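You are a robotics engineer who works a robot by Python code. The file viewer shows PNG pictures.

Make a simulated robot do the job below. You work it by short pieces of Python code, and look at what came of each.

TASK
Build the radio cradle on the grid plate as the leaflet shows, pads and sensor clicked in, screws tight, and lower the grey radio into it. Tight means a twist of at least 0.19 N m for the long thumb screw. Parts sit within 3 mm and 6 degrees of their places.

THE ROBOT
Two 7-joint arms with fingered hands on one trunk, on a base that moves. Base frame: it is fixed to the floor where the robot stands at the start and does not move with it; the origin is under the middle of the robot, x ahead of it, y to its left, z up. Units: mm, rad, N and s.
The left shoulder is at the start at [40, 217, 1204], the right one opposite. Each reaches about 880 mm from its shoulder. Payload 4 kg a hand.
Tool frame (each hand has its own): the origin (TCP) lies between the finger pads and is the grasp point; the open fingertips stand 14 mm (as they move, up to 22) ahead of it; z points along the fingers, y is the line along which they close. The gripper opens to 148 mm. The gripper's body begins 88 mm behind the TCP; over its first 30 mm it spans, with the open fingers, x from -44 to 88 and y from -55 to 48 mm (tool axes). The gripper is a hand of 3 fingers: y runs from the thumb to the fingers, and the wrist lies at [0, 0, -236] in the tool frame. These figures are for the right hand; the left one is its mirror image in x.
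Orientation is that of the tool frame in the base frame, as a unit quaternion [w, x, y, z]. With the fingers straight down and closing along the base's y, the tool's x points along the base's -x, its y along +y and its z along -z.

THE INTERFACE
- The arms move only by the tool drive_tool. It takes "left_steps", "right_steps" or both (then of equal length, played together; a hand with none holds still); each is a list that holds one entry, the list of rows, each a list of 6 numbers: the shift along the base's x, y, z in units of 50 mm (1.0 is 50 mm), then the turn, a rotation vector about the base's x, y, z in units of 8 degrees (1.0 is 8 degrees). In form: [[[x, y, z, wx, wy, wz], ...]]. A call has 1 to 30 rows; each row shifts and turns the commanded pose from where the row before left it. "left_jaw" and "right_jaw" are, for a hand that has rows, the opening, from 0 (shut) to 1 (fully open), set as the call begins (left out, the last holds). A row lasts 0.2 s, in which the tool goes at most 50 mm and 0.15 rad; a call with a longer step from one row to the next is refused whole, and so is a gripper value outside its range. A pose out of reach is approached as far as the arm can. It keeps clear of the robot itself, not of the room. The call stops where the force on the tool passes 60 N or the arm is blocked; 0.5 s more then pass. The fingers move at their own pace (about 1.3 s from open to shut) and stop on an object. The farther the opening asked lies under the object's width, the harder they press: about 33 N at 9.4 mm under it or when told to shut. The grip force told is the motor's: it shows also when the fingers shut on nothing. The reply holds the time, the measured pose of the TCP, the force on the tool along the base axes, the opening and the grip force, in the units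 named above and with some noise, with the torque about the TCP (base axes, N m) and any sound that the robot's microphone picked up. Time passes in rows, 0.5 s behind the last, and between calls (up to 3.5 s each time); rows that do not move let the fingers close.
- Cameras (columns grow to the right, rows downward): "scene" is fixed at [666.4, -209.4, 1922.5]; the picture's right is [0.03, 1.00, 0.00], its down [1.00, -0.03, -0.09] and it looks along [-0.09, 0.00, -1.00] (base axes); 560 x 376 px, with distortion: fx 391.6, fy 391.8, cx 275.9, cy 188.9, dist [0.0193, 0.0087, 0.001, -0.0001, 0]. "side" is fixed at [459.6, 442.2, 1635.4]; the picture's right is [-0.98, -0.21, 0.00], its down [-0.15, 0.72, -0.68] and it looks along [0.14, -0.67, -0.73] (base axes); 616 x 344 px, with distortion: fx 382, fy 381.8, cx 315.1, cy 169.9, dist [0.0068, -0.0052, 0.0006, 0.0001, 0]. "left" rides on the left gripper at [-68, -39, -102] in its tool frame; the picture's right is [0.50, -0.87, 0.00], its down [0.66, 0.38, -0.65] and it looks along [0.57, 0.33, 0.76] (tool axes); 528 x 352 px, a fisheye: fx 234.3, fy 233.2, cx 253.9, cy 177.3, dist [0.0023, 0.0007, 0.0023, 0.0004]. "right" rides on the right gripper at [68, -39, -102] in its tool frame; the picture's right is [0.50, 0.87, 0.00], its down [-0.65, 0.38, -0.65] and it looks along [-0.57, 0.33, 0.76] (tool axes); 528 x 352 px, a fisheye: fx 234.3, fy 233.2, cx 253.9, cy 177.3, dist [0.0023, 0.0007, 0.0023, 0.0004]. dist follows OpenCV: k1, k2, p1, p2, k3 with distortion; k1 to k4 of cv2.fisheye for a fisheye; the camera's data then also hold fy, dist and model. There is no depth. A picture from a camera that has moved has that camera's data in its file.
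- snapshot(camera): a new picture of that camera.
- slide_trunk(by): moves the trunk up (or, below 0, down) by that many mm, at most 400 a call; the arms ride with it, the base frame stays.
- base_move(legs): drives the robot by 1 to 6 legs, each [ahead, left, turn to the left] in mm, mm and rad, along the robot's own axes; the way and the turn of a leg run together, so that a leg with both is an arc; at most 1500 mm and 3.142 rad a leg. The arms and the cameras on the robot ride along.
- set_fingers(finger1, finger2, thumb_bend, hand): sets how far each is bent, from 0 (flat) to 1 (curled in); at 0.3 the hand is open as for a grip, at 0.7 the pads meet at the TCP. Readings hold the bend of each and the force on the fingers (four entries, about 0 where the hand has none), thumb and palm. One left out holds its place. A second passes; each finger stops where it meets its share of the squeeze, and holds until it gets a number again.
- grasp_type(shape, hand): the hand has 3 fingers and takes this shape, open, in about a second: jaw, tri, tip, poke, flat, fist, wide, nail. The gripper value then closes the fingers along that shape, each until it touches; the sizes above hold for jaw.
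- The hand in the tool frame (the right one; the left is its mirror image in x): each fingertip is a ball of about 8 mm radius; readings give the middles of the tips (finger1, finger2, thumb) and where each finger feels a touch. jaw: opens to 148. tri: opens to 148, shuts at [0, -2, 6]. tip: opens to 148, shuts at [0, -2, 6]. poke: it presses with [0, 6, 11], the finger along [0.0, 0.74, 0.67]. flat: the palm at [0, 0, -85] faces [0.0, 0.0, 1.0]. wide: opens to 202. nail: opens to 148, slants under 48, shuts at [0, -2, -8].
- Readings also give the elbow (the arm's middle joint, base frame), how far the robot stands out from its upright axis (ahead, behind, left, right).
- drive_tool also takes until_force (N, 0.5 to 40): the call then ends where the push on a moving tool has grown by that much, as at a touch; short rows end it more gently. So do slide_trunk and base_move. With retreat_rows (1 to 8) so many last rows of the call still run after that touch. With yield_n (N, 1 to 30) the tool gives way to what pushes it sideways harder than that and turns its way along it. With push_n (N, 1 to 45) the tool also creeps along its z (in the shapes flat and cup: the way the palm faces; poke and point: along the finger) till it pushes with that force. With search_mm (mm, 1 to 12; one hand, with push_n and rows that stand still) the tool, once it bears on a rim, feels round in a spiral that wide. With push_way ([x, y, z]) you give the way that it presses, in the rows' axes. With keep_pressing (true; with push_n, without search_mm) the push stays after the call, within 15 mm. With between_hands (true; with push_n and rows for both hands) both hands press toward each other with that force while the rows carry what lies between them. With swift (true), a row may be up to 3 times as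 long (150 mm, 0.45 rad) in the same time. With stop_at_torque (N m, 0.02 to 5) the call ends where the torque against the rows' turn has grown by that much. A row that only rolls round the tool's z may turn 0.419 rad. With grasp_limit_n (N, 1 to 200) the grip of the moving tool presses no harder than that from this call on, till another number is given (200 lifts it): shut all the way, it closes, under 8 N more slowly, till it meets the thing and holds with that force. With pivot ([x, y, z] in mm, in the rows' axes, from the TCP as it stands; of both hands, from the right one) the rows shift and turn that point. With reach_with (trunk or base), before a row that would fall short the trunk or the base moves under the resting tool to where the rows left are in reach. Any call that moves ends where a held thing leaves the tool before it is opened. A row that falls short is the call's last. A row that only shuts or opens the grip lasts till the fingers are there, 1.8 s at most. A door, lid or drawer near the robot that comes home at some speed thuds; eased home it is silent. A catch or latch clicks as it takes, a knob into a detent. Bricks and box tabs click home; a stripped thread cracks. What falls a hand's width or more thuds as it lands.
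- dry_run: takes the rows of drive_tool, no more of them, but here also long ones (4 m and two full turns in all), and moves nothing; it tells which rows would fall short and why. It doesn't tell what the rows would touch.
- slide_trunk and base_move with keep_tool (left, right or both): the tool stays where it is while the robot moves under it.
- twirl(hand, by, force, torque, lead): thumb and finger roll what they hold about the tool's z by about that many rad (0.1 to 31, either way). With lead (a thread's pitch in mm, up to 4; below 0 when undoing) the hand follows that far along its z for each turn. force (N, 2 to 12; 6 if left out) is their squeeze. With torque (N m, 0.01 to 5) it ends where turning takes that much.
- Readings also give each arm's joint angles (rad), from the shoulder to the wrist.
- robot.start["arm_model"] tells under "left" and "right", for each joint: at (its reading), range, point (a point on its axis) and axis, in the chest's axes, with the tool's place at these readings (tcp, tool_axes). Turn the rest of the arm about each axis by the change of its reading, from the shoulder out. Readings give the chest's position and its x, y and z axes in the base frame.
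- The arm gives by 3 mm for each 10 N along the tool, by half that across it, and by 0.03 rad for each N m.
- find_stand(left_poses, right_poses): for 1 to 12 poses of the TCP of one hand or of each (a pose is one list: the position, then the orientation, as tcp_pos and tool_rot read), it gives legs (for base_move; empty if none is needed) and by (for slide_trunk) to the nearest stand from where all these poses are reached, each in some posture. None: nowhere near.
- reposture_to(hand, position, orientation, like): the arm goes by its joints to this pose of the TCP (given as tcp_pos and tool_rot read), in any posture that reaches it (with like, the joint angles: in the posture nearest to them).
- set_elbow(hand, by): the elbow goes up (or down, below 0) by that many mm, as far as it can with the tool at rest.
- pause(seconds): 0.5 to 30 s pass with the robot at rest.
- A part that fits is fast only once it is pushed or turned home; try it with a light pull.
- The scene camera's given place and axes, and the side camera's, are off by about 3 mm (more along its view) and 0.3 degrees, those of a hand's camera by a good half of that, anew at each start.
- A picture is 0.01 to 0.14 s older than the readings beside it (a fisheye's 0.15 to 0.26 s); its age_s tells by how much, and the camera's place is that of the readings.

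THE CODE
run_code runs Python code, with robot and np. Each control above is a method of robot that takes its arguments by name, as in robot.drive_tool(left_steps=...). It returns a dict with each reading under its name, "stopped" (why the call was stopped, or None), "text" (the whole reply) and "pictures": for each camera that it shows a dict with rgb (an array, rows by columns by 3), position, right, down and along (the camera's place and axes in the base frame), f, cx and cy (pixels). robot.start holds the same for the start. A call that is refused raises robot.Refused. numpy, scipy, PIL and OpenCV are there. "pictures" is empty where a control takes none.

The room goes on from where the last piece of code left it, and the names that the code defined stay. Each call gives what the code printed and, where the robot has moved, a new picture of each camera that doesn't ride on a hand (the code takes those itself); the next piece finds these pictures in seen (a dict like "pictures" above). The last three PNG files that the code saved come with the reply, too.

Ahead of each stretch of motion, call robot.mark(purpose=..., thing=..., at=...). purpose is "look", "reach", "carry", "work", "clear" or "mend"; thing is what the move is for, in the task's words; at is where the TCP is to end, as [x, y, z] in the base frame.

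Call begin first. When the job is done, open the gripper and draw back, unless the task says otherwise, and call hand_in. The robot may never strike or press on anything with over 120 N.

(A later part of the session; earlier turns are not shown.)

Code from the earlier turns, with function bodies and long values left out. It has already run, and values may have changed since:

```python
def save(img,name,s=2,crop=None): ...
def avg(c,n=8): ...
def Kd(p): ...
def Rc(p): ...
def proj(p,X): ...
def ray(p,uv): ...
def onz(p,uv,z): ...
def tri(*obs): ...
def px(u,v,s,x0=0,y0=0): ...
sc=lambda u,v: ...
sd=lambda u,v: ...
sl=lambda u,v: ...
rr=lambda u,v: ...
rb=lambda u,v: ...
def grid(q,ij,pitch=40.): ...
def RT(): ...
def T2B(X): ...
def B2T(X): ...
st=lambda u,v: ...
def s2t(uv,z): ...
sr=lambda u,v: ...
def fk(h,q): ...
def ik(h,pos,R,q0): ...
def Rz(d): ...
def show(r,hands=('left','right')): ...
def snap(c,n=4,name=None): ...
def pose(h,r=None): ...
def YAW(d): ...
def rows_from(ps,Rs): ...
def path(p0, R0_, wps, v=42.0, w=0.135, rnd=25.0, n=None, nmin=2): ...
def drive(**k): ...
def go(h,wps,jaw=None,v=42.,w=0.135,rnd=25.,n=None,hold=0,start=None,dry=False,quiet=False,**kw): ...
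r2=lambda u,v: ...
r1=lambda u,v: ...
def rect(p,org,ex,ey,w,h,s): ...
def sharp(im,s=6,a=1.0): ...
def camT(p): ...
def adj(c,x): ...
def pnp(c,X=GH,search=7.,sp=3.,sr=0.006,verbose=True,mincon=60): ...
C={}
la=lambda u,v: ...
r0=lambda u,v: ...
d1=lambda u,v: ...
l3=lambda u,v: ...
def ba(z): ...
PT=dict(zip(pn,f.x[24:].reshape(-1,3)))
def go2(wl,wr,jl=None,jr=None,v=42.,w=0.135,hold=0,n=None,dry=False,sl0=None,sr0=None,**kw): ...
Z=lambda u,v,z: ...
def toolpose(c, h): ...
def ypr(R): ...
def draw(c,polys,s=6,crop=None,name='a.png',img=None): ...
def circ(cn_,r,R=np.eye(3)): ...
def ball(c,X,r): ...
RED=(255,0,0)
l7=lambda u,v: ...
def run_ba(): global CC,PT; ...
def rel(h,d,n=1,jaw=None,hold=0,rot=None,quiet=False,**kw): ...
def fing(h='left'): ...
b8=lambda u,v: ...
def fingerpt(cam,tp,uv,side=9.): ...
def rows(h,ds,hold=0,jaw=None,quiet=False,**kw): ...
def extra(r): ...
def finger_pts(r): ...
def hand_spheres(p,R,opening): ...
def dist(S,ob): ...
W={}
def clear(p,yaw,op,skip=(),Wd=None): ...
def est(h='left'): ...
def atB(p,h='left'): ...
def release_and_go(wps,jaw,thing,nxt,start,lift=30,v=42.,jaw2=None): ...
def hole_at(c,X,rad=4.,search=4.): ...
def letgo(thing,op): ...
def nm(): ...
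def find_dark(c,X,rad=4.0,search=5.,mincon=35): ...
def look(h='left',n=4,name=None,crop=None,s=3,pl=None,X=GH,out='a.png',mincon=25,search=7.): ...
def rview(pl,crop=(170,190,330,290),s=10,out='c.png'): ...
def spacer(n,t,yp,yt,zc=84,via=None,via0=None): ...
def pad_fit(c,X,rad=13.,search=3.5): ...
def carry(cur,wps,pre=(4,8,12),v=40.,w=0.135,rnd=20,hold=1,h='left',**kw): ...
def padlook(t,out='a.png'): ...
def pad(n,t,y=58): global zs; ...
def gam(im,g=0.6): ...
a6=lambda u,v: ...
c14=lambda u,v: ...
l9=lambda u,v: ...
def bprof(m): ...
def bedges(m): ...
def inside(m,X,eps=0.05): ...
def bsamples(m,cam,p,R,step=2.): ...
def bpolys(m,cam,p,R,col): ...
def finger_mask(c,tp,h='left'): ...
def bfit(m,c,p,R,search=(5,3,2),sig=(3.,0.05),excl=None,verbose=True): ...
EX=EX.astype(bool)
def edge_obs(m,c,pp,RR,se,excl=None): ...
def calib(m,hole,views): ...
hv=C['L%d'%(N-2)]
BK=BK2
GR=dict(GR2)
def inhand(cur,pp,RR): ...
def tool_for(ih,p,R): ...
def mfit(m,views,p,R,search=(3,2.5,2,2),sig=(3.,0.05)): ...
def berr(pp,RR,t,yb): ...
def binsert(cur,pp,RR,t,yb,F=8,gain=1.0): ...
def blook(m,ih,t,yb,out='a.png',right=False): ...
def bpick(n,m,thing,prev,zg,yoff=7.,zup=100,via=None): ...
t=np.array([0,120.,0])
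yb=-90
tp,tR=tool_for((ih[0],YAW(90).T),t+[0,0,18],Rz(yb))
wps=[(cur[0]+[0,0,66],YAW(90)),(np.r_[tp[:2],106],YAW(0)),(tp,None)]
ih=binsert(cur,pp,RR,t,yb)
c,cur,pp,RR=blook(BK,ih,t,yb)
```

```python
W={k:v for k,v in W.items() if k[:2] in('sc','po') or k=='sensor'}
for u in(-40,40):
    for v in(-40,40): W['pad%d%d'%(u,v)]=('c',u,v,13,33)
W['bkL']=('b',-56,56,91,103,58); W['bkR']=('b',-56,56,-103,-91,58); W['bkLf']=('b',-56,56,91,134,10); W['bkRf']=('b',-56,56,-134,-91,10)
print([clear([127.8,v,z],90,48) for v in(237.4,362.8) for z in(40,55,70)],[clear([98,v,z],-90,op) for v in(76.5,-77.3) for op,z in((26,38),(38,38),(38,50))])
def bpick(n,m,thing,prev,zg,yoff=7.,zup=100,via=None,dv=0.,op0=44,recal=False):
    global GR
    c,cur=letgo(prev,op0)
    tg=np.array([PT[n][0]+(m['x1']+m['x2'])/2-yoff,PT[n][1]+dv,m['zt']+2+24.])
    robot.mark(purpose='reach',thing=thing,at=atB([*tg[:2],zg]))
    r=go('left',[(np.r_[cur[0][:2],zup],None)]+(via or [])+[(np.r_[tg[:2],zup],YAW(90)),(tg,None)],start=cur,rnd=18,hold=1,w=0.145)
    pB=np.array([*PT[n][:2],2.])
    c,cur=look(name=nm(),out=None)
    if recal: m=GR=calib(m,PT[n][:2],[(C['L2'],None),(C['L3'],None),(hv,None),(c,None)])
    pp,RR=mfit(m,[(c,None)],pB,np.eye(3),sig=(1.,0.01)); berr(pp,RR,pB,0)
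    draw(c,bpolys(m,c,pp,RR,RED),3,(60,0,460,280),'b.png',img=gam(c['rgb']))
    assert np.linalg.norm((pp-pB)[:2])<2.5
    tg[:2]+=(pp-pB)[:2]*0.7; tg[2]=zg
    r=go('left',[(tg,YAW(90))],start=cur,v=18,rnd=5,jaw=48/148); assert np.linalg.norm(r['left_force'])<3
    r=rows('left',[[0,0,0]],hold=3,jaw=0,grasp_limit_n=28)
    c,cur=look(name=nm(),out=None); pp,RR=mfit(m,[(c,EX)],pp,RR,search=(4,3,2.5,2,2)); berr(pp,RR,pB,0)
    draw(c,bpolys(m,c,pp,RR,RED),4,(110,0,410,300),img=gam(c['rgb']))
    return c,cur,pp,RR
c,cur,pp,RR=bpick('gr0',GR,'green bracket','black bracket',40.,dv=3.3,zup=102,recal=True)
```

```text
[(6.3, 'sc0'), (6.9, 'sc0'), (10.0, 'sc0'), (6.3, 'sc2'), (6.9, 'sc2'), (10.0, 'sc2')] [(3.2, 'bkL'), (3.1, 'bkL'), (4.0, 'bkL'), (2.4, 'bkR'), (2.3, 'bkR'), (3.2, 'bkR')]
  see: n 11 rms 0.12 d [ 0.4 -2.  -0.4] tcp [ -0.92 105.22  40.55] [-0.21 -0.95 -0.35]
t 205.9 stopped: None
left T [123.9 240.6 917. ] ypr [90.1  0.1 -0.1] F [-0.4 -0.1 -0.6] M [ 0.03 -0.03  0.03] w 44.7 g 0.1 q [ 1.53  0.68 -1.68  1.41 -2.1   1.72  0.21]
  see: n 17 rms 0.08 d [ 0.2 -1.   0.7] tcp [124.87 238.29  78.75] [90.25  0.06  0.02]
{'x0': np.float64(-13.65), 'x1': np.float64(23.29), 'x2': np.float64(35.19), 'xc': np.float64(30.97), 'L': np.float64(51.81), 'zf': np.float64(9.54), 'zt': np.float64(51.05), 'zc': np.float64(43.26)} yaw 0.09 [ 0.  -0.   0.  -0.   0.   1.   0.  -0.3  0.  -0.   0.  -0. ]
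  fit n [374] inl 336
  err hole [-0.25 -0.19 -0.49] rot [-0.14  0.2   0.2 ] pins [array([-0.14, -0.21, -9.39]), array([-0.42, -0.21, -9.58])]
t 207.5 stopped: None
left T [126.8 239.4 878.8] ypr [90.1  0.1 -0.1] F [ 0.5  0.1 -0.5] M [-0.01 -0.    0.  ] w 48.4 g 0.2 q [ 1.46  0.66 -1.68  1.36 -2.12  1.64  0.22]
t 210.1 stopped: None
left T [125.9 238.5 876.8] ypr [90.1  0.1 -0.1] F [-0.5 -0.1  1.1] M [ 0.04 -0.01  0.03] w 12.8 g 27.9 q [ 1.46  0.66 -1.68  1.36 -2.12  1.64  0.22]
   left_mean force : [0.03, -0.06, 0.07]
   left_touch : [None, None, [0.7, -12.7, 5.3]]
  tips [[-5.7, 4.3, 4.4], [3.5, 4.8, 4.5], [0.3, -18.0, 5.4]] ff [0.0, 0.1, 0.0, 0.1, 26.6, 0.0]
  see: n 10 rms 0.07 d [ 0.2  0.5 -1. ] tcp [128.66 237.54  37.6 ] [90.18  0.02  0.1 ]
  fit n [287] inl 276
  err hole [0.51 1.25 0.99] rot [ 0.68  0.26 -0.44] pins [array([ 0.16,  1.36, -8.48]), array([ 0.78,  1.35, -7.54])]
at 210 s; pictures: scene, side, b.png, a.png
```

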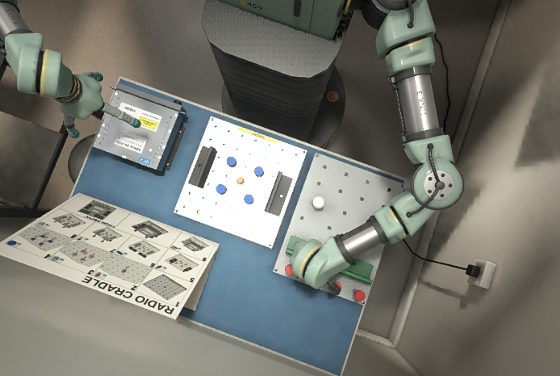

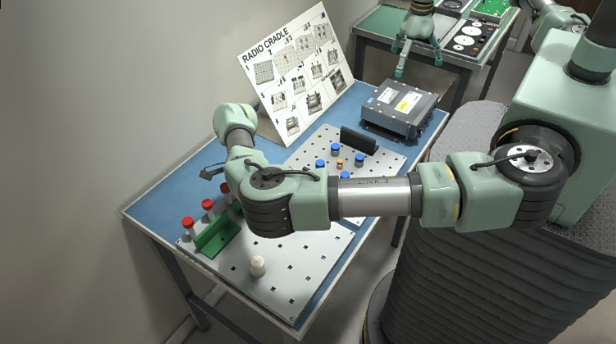

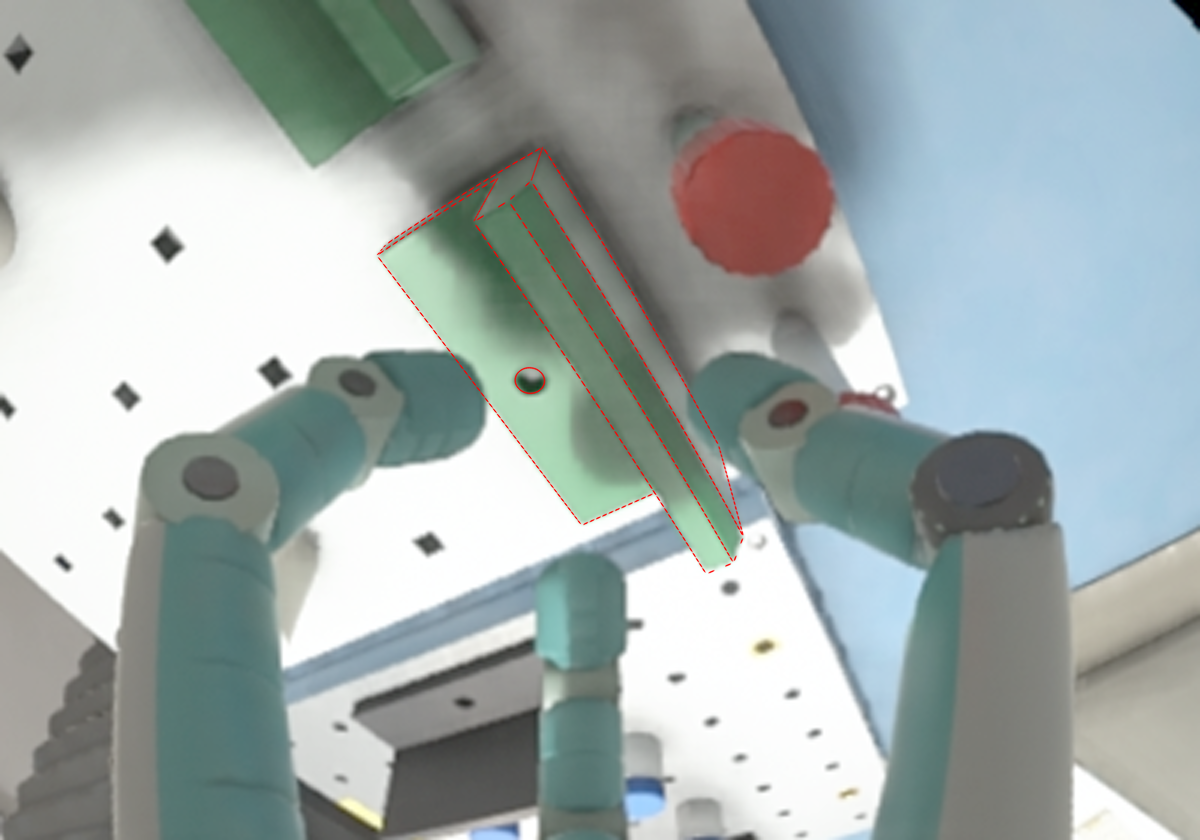

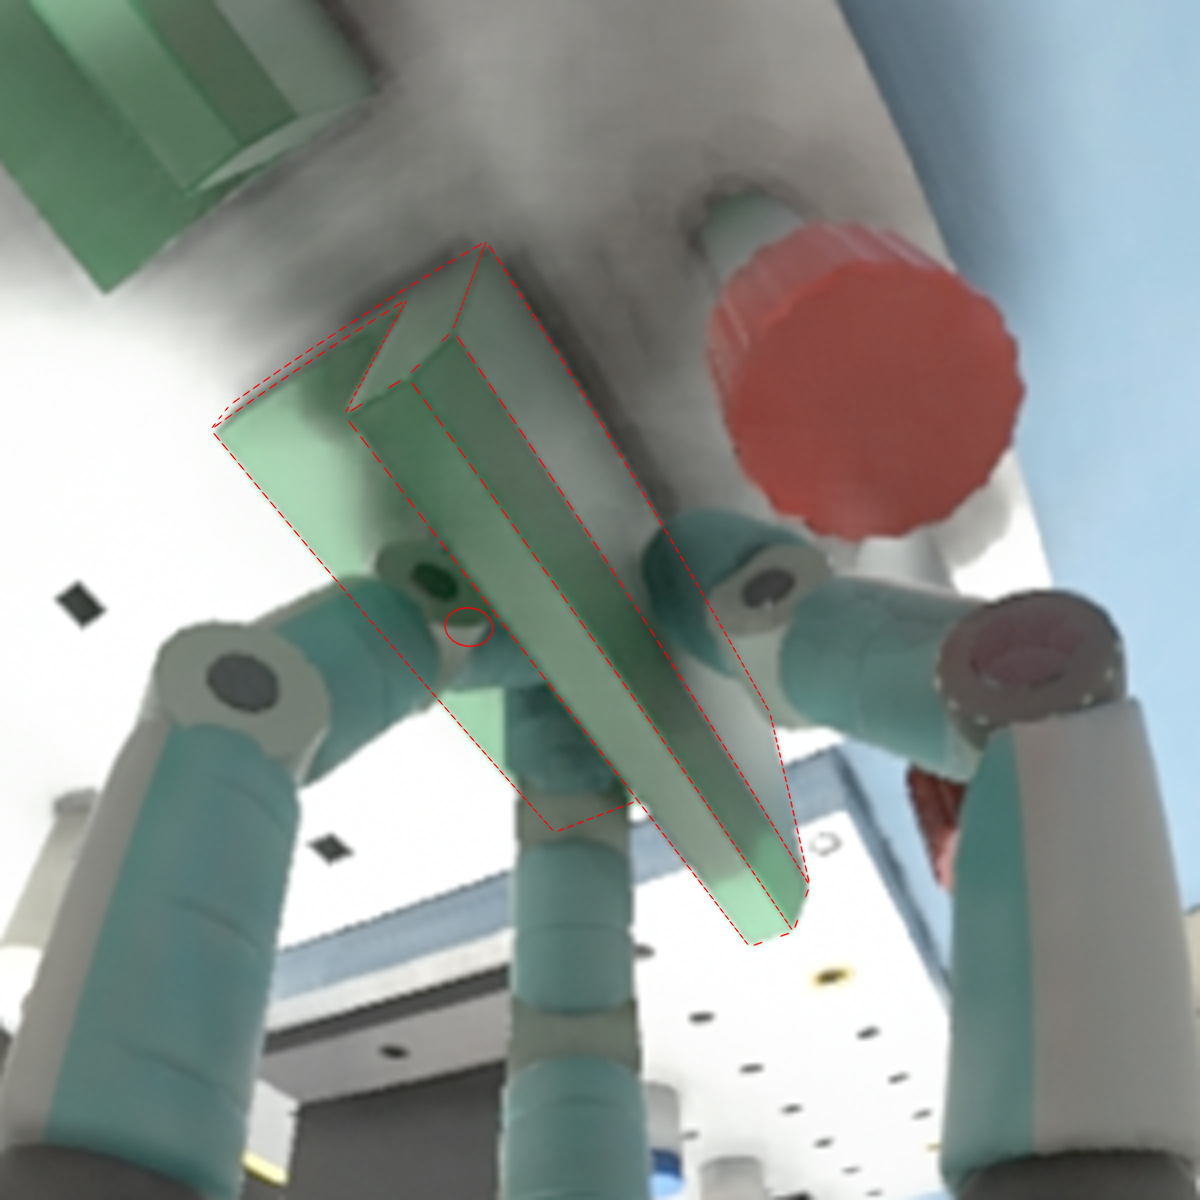

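```python
def gcarry(cur,pp,RR,t):
    ih=inhand(cur,pp,RR); yb=180
    tp,tR=tool_for((ih[0],YAW(90).T),t+[0,0,18],Rz(yb)); print(tp,ypr(tR))
    zt=cur[0][2]+82; a=np.r_[cur[0][:2],zt]; b=np.r_[tp[:2],zt-6]
    wps=[(a,YAW(90)),((a+b)/2+[-6,0,0],YAW(0)),(b,YAW(-90)),(tp,None)]
    go('left',wps,start=cur,dry=True,v=42,w=0.146)
    robot.mark(purpose='carry',thing='green bracket',at=atB(tp-[0,0,18]))
    r=carry(cur,wps,pre=(5,12),v=42,w=0.146,rnd=12)
    return ih
t=np.array([120,80.,0]); yb=180
ih=gcarry(cur,pp,RR,t)
c,cur,pp,RR=blook(GR,ih,t,yb,right=True)
```

```text
[97.61 77.8  52.61] [-90.   0.  -0.]
27 rows; every row is in reach
left fingertips at the last pose, as now bent (base frame): [[666.0, -275.0, 889.0], [669.0, -266.0, 888.0], [648.0, -261.0, 888.0]]
t 216.5 stopped: None
left T [ 94.9  79.7 893.4] ypr [-90.2   0.3   0. ] F [-0.1 -0.4 -0.5] M [-0.01 -0.02 -0.01] w 12.8 g 28.0 q [ 1.64  0.37 -1.95  1.48 -1.88  1.46 -2.48]
   left_touch : [None, None, [-0.1, -13.3, 4.7]]
  tips [[-5.7, 4.3, 4.4], [3.5, 4.8, 4.5], [0.3, -18.0, 5.4]] ff [0.0, 0.1, 0.0, 0.1, 26.2, 0.1]
  see: n 9 rms 0.27 d [-0.9 -1.8 -0.3] tcp [96.49 75.89 53.84] [-90.13   0.35   0.05]
  fit n [270] inl 269
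  err hole [-0.85 -1.36 18.39] rot [-0.34 -0.25 -0.92] pins [array([-0.16, -1.42,  9.16]), array([-1.45, -1.41,  9.63])]
  fit n [272, 266] inl 499
  err hole [-0.98 -1.54 18.99] rot [-0.47 -0.31 -0.95] pins [array([-0.27, -1.62,  9.66]), array([-1.6 , -1.61, 10.31])]
at 217 s; pictures: scene, side, c.png, a.png
```

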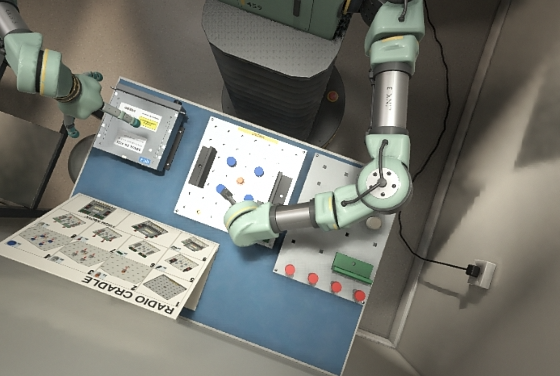

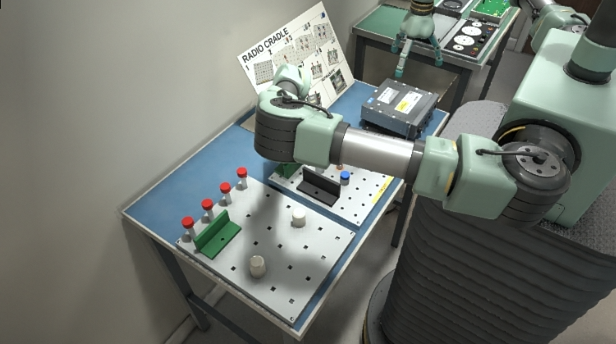

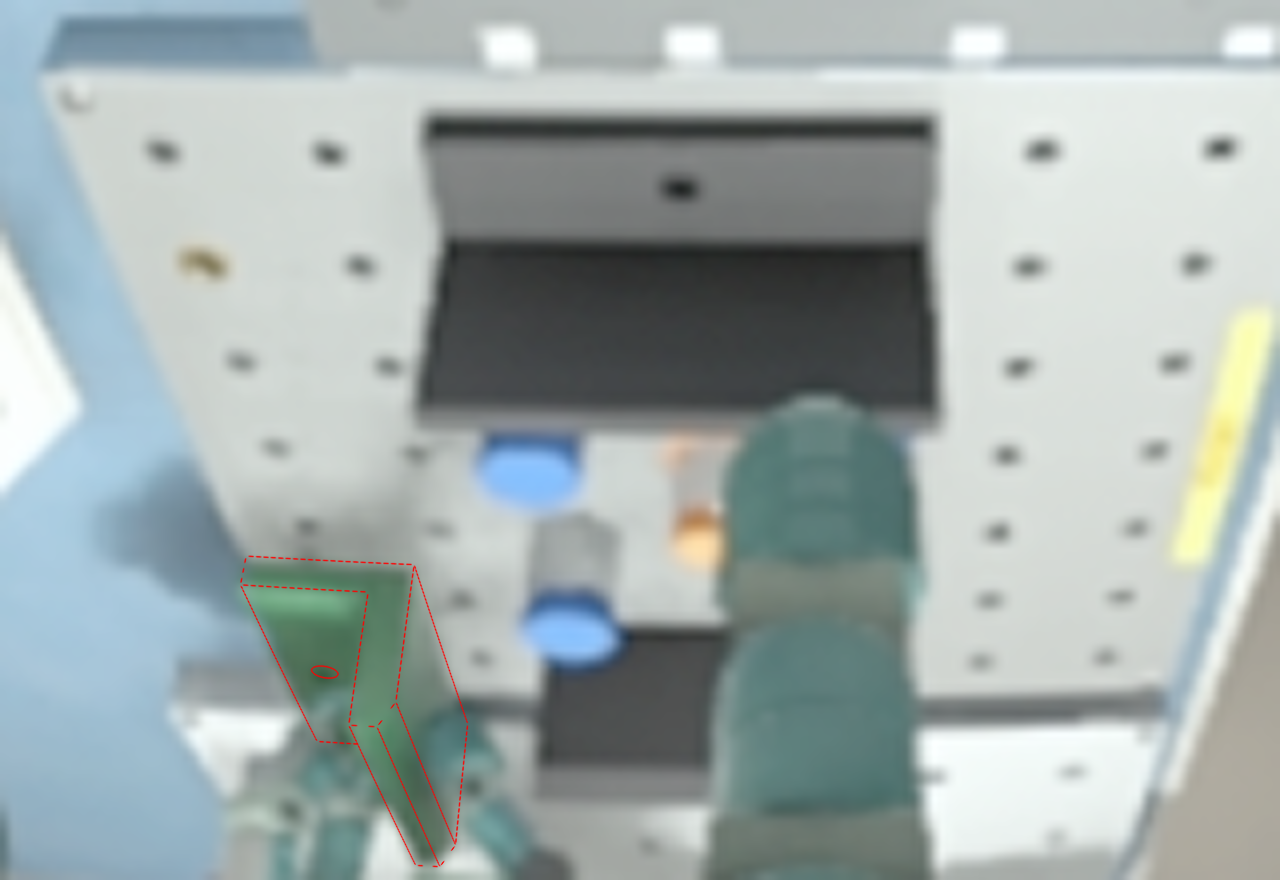

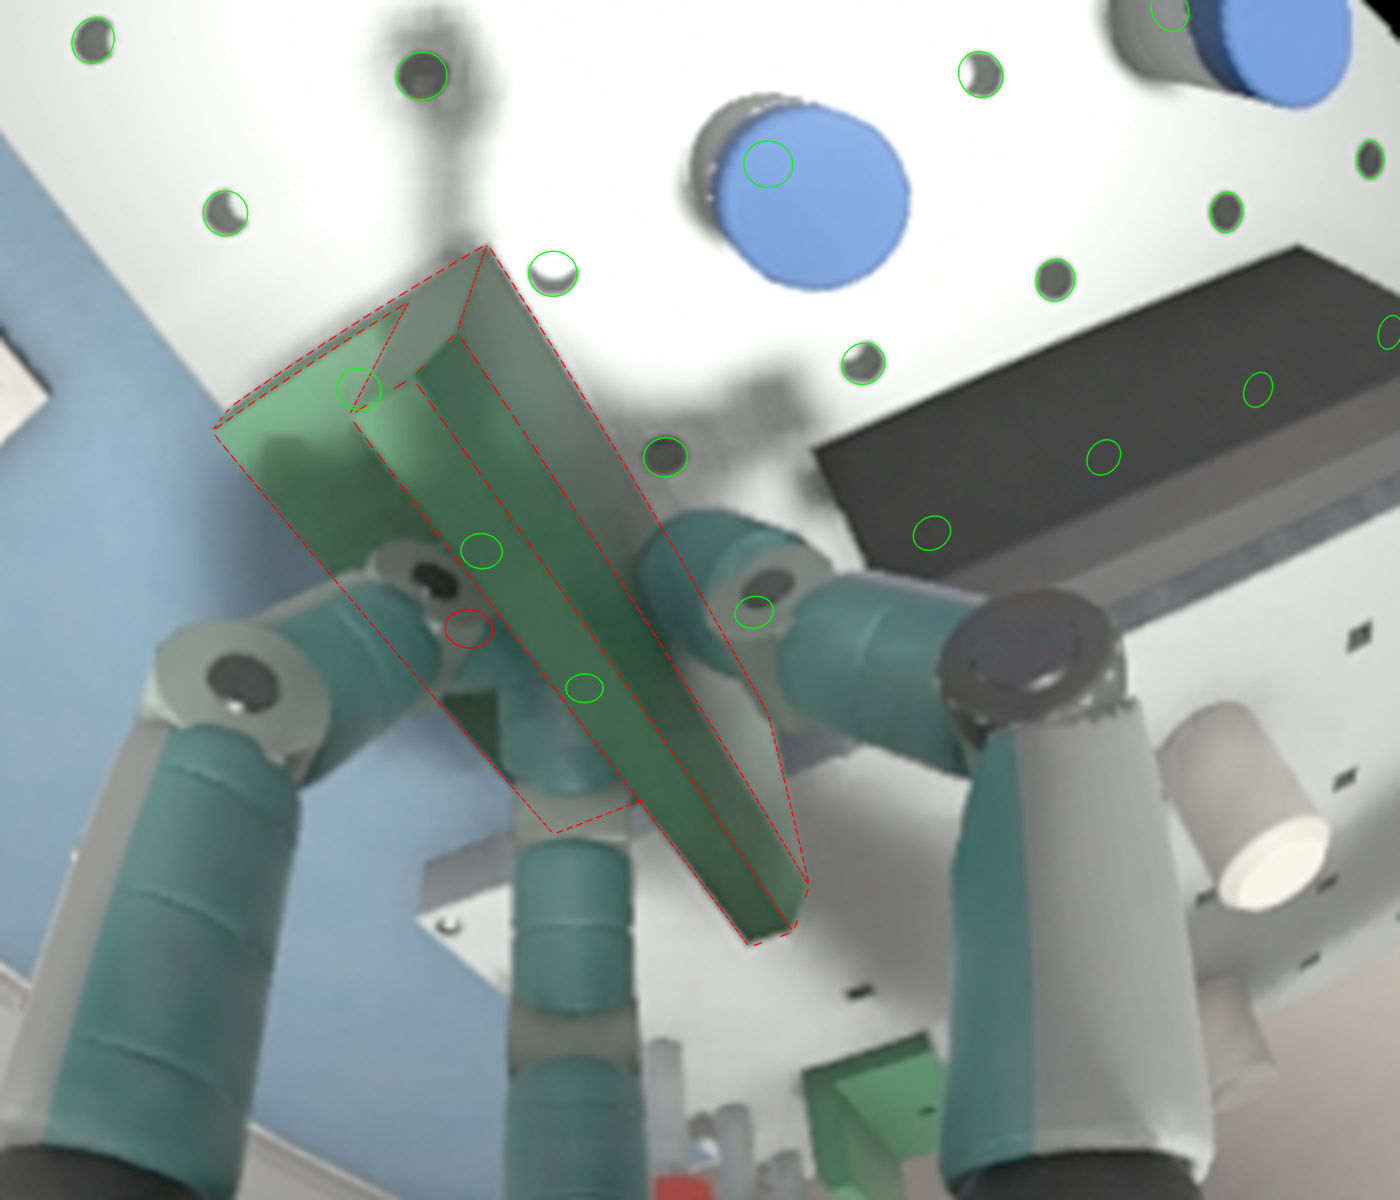

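```python
ih=binsert(cur,pp,RR,t,yb)
c,cur,pp,RR=blook(GR,ih,t,yb,right=True)
```

```text
correct [ 1.22  0.88 -4.9 ] [0.47 0.31 0.95]
t 218.5 stopped: stopped in row 7 (left hand): the force on the tool changed by as much as was asked; the commanded pose now lies on the row's line, as far along as the tool got
left T [ 96.8  79.5 883.6] ypr [-89.3   0.5   0.5] F [-2.5  0.3  1.6] M [ 0.01 -0.01 -0.01] w 13.3 g 27.8 q [ 1.62  0.35 -1.96  1.45 -1.89  1.45 -2.48]
   left_touch : [None, None, [0.2, -13.4, 4.2]]
   stopped in row 7 (left hand) : the force on the tool changed by as much as was asked; the commanded pose now lies on the row's line, as far along as the tool got
  tips [[-5.7, 4.3, 4.4], [3.5, 4.8, 4.5], [0.3, -18.0, 5.4]] ff [0.0, 0.0, 0.0, 0.1, 28.8, 0.1]
[99.02 77.23 44.  ] seat at 34.95538399181614
  see: n 9 rms 0.23 d [-1.1 -2.2  0. ] tcp [98.19 76.04 42.64] [-89.19   0.58   0.58]
  fit n [275] inl 268
  err hole [ 0.98 -0.03  8.53] rot [ 0.3  -1.48  0.23] pins [array([ 1.04,  0.02, -0.25]), array([ 1.38,  0.02, -0.67])]
  fit n [275, 259] inl 481
  err hole [ 0.99 -0.06  8.48] rot [ 0.27 -1.49  0.22] pins [array([ 1.07, -0.02, -0.33]), array([ 1.39, -0.02, -0.7 ])]
at 218 s; pictures: scene, side, c.png, a.png
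```

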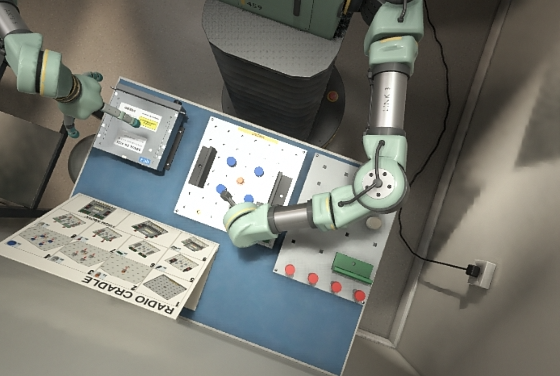

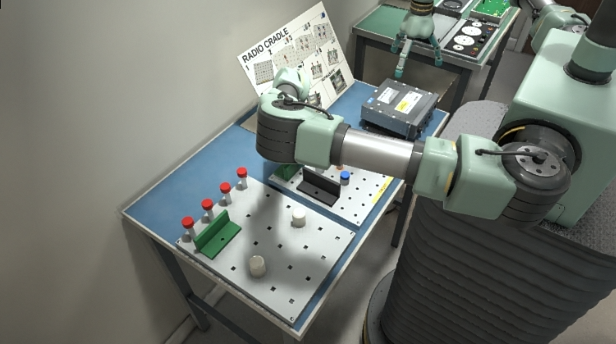

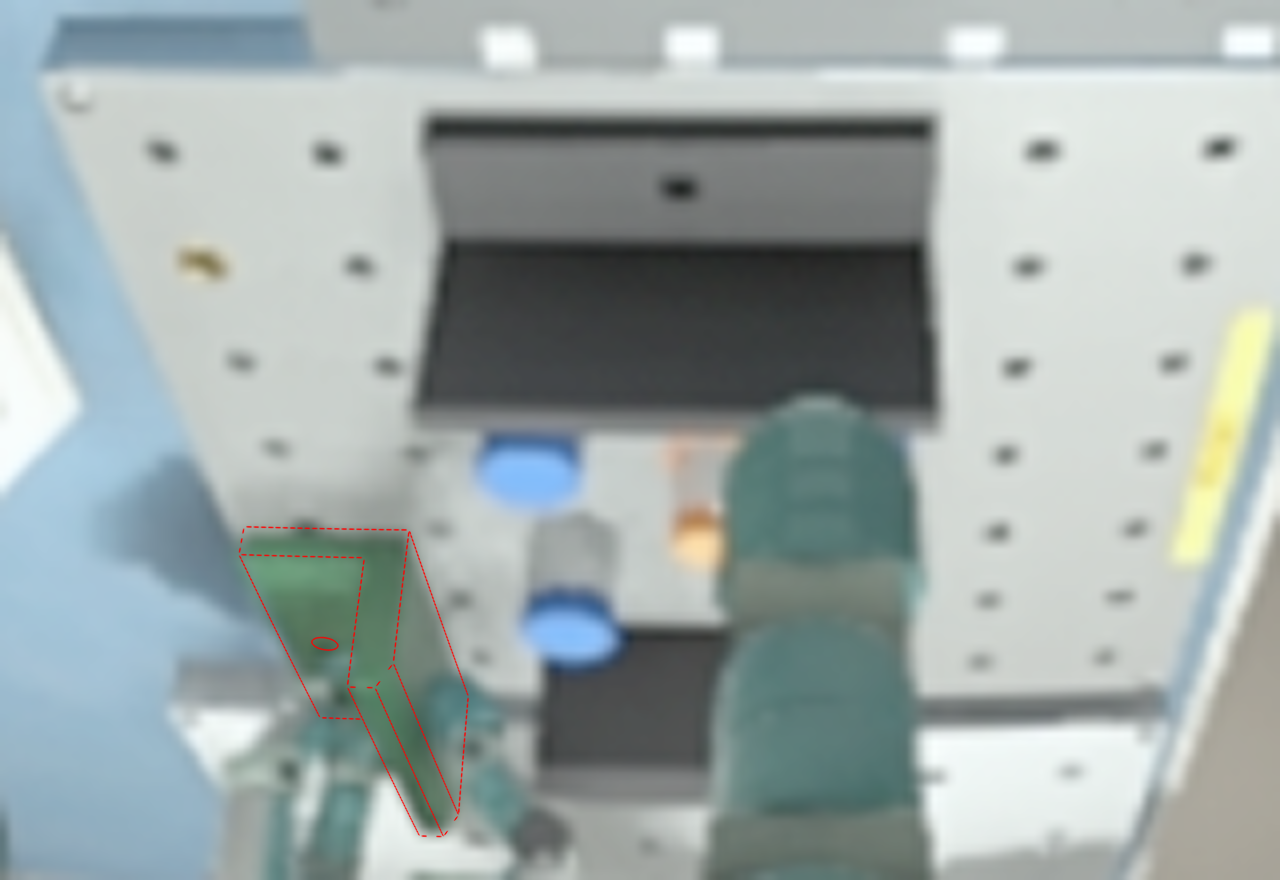

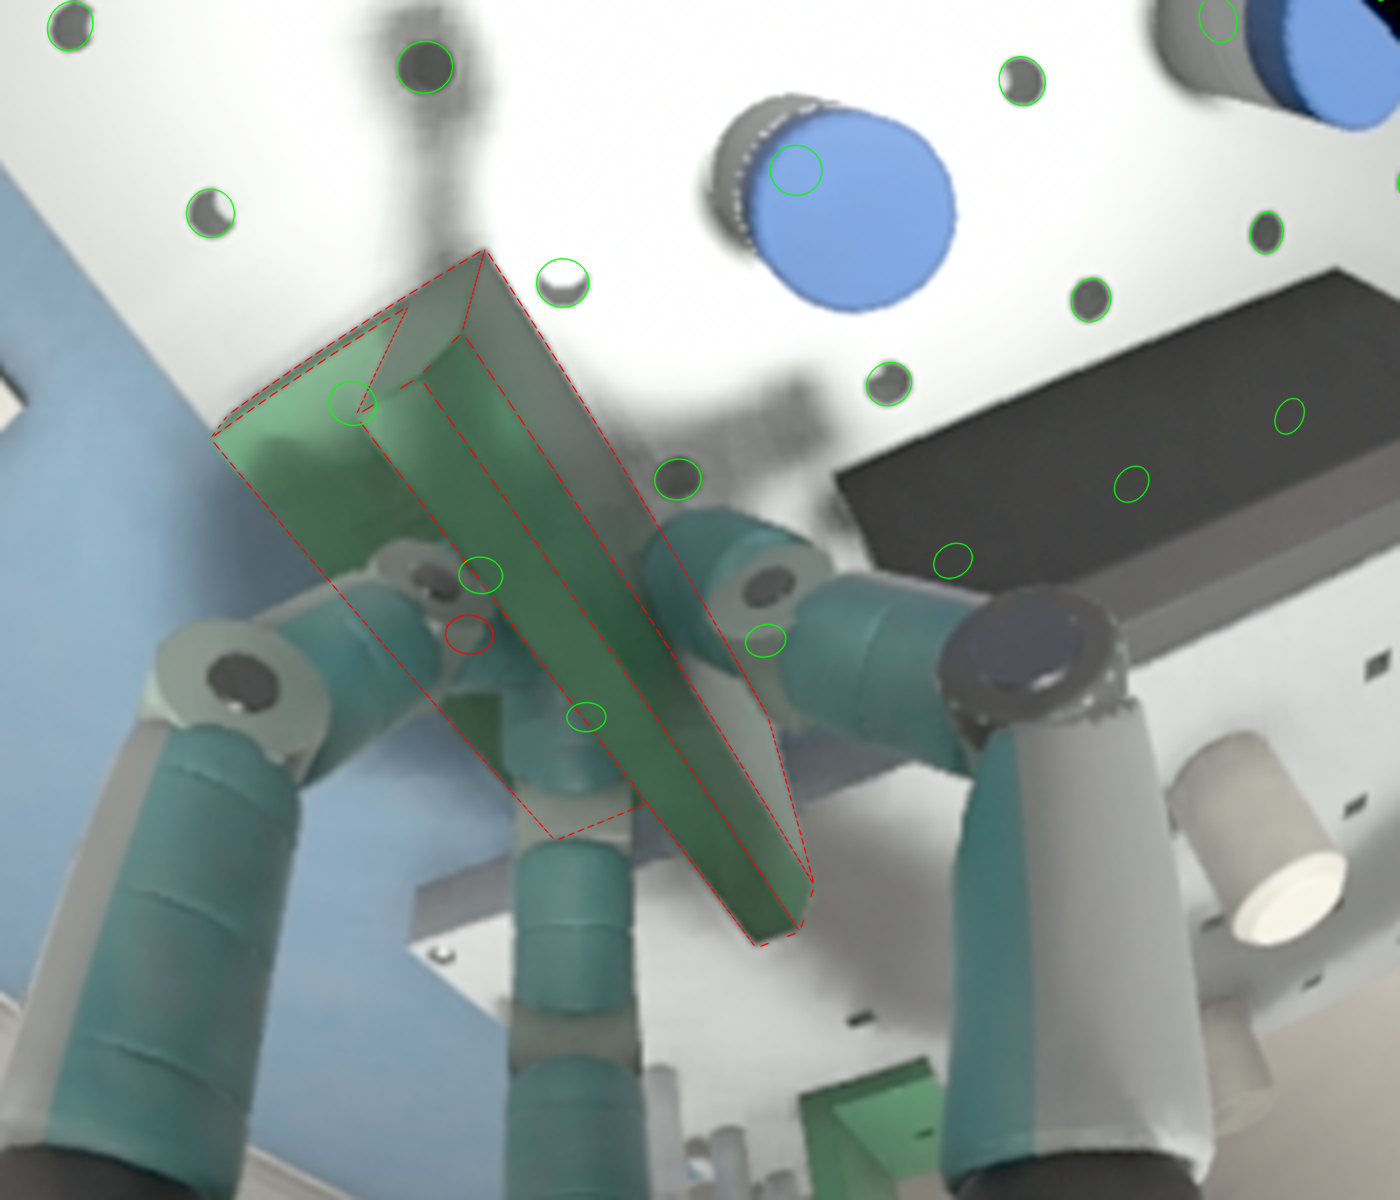

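```python
r=rows('left',[[-1.5,0,0.3,0,0.4,-0.2]]+[[0,0,-2.]]*7,until_force=8); print(est()[0])
c,cur,pp,RR=blook(GR,inhand(cur,pp,RR),t,yb,right=False)
```

```text
t 220.9 stopped: stopped in row 8 (left hand): the force on the tool changed by as much as was asked; the commanded pose now lies on the row's line, as far along as the tool got
left T [ 97.   79.7 873.4] ypr [-89.3   0.8   0.8] F [-1.1  2.9  1.9] M [ 0.01  0.03 -0.02] w 13.2 g 28.6 q [ 1.61  0.35 -1.96  1.44 -1.89  1.44 -2.48]
   left_touch : [None, None, [0.2, -13.0, 5.3]]
   stopped in row 8 (left hand) : the force on the tool changed by as much as was asked; the commanded pose now lies on the row's line, as far along as the tool got
  tips [[-5.3, 3.9, 4.3], [3.5, 4.8, 4.5], [0.3, -18.0, 5.4]] ff [0.0, 0.1, 0.1, 0.0, 27.1, 0.0]
[99.17 77.39 33.8 ]
  see: n 7 rms 0.16 d [-0.1 -3.   0.4] tcp [97.71 76.09 33.55] [-89.3    0.97   0.79]
  fit n [274] inl 270
  err hole [ 0.24 -0.07 -1.09] rot [ 0.16 -0.55  0.09] pins [array([ 0.26, -0.05, -9.98]), array([  0.39,  -0.05, -10.2 ])]
at 221 s; pictures: scene, side, a.png
```

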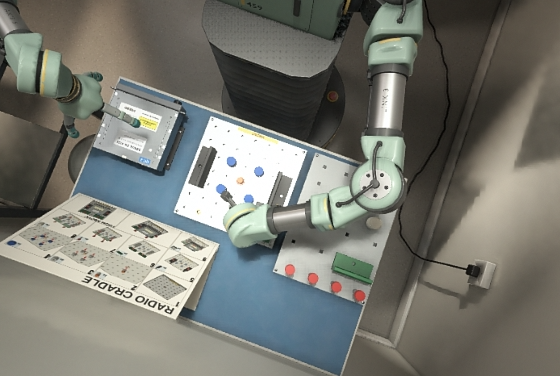

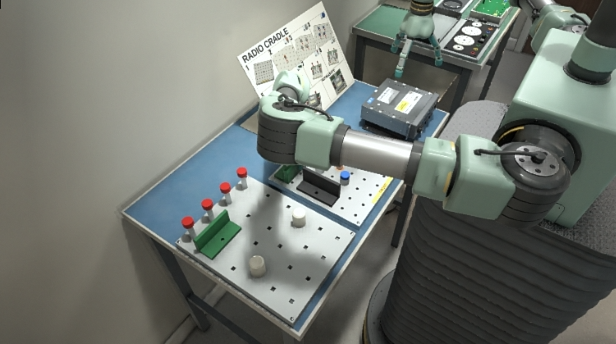

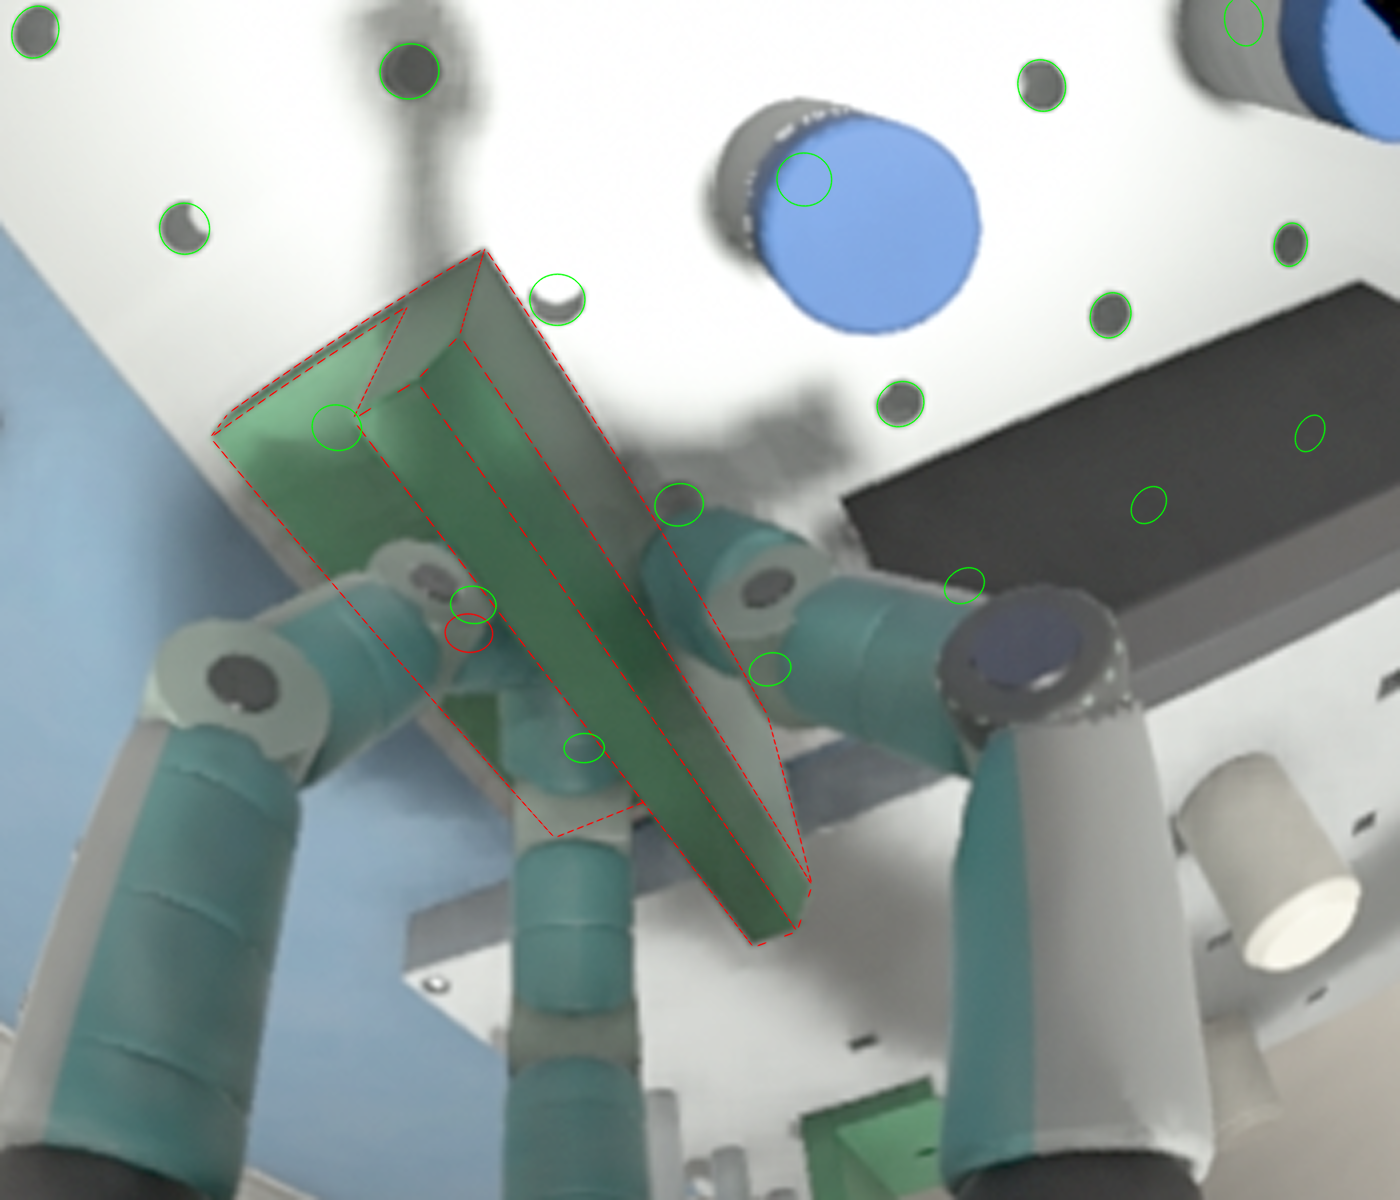

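```python
c,cur,pp,RR=bpick('gr1',GR,'green bracket','green bracket',40.,dv=-3.3,zup=102,via=[(np.array([108,220,104.]),YAW(0))],op0=40)
```

```text
see: n 6 rms 0.17 d [-0.4 -2.9  0.4] tcp [97.24 75.55 32.97] [-89.33   1.01   0.75]
t 228.8 stopped: None
left T [124.8 366.3 916.6] ypr [89.7  0.3  0.1] F [ 0.2  0.7 -0.4] M [-0.02  0.    0.01] w 40.8 g 0.0 q [ 1.59  0.83 -1.79  1.24 -1.99  1.65 -0.1 ]
  see: n 4 rms 0.17 d [-0.3  0.7 -0.2] tcp [129.96 365.22  77.85] [89.8   0.32  0.05]
  fit n [351] inl 332
  err hole [2.12 0.76 0.25] rot [-0.18  0.34  0.03] pins [array([ 2.09,  0.73, -8.62]), array([ 2.05,  0.73, -8.87])]
t 230.2 stopped: None
left T [123.9 363.8 879.5] ypr [89.8 -0.1  0.1] F [0.7 0.4 0.2] M [0. 0. 0.] w 48.4 g 0.2 q [ 1.51  0.83 -1.77  1.23 -2.    1.57 -0.06]
t 232.7 stopped: None
left T [125.1 363.5 879.6] ypr [89.8 -0.1  0.1] F [-0.2 -0.7 -0.7] M [ 0.02 -0.01  0.  ] w 12.9 g 28.1 q [ 1.51  0.83 -1.77  1.23 -2.    1.57 -0.06]
   left_mean force : [-0.02, -0.09, -0.15]
   left_touch : [None, None, [-0.3, -14.7, 4.7]]
  tips [[-6.5, 1.7, 4.9], [3.8, 2.5, 5.0], [0.2, -20.6, 4.8]] ff [0.0, 0.0, 0.0, 0.0, 22.8, 0.0]
  no pnp operands could not be broadcast together with shapes (0,2) (0,)  nominal [126.46 361.82  40.92] [89.91 -0.06  0.12]
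  fit n [290] inl 275
  err hole [1.09 1.04 0.31] rot [ 0.31 -0.1  -0.33] pins [array([ 0.88,  1.09, -8.91]), array([ 1.34,  1.08, -8.48])]
at 233 s; pictures: scene, side, b.png, a.png
```

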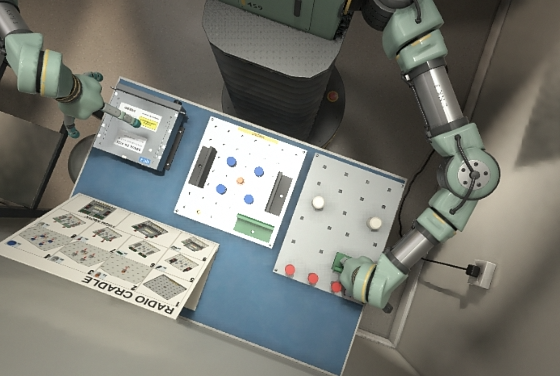

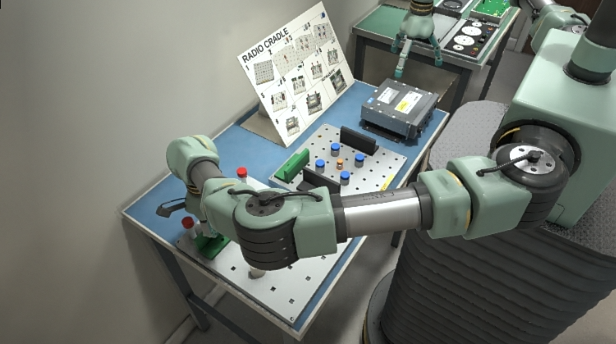

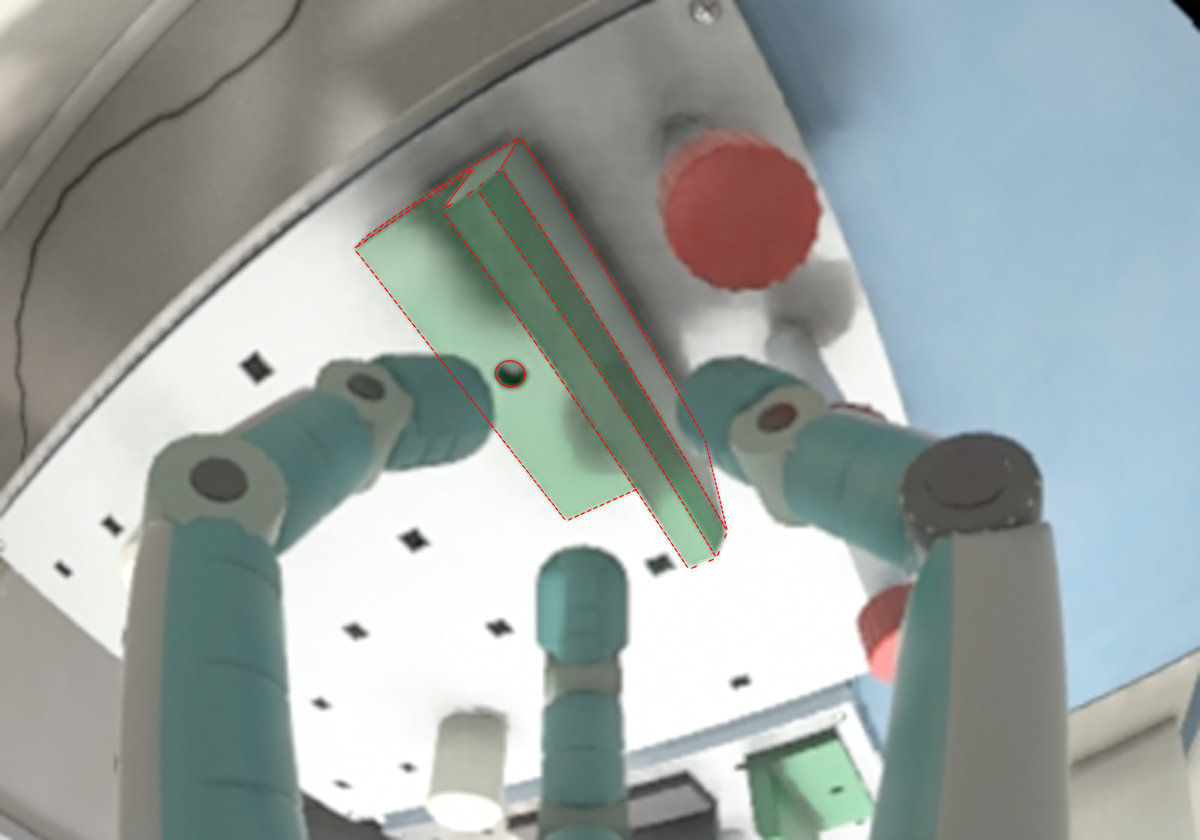

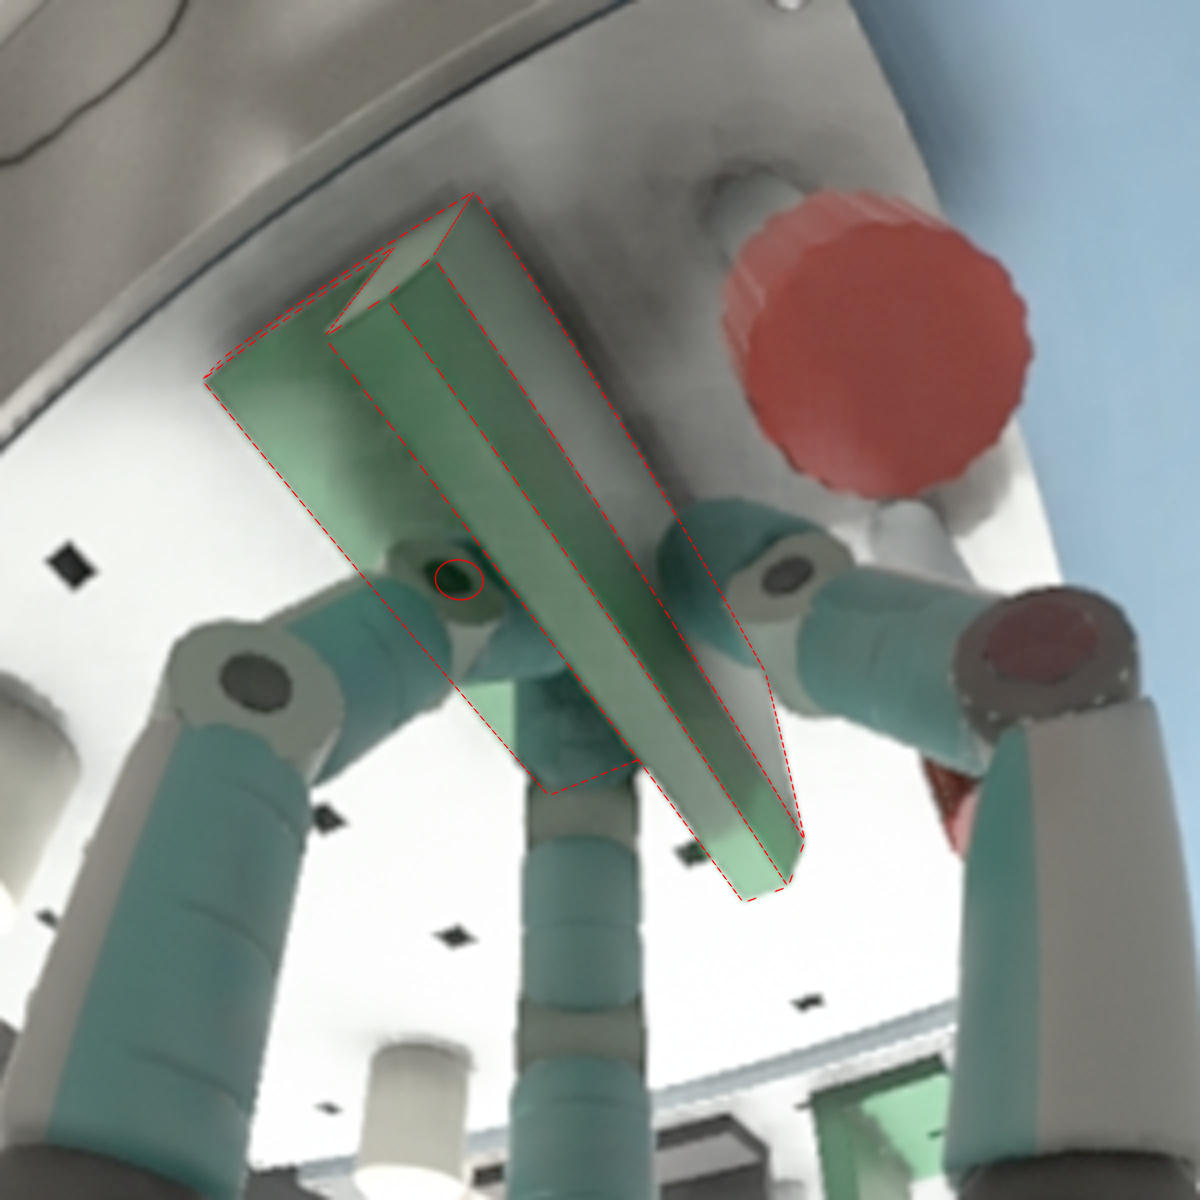

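```python
t=np.array([120,-80.,0]); yb=180
ih=gcarry(cur,pp,RR,t)
c,cur,pp,RR=blook(GR,ih,t,yb,right=True)
```

```text
[ 99.8  -75.52  56.6 ] [-90.   0.  -0.]
27 rows; every row is in reach
left fingertips at the last pose, as now bent (base frame): [[609.0, -417.0, 890.0], [613.0, -408.0, 890.0], [591.0, -403.0, 890.0]]
t 239.8 stopped: None
left T [ 99.1 -72.8 894.2] ypr [-90.    0.2  -0.1] F [ 0.   0.4 -0.6] M [ 0.01  0.01 -0.01] w 12.8 g 28.1 q [ 1.61 -0.02 -1.93  1.15 -1.82  1.49 -2.44]
   left_touch : [None, None, [-0.4, -14.9, 4.9]]
  tips [[-6.5, 1.7, 4.9], [3.8, 2.5, 5.0], [0.7, -19.0, 5.0]] ff [0.1, 0.1, 0.1, 0.0, 24.2, 0.1]
  see: n 11 rms 0.06 d [-0.5 -3.6  0.1] tcp [ 99.75 -78.51  54.48] [-89.83   0.16  -0.18]
  fit n [284] inl 281
  err hole [ 0.3  -3.54 15.72] rot [ 0.31  0.24 -1.48] pins [array([ 1.3 , -3.5 ,  6.94]), array([-0.77, -3.47,  6.51])]
  fit n [282, 309] inl 531
  err hole [ 0.21 -3.74 16.07] rot [ 0.03  0.2  -1.5 ] pins [array([ 1.23, -3.75,  7.09]), array([-0.87, -3.72,  7.04])]
at 240 s; pictures: scene, side, c.png, a.png
```

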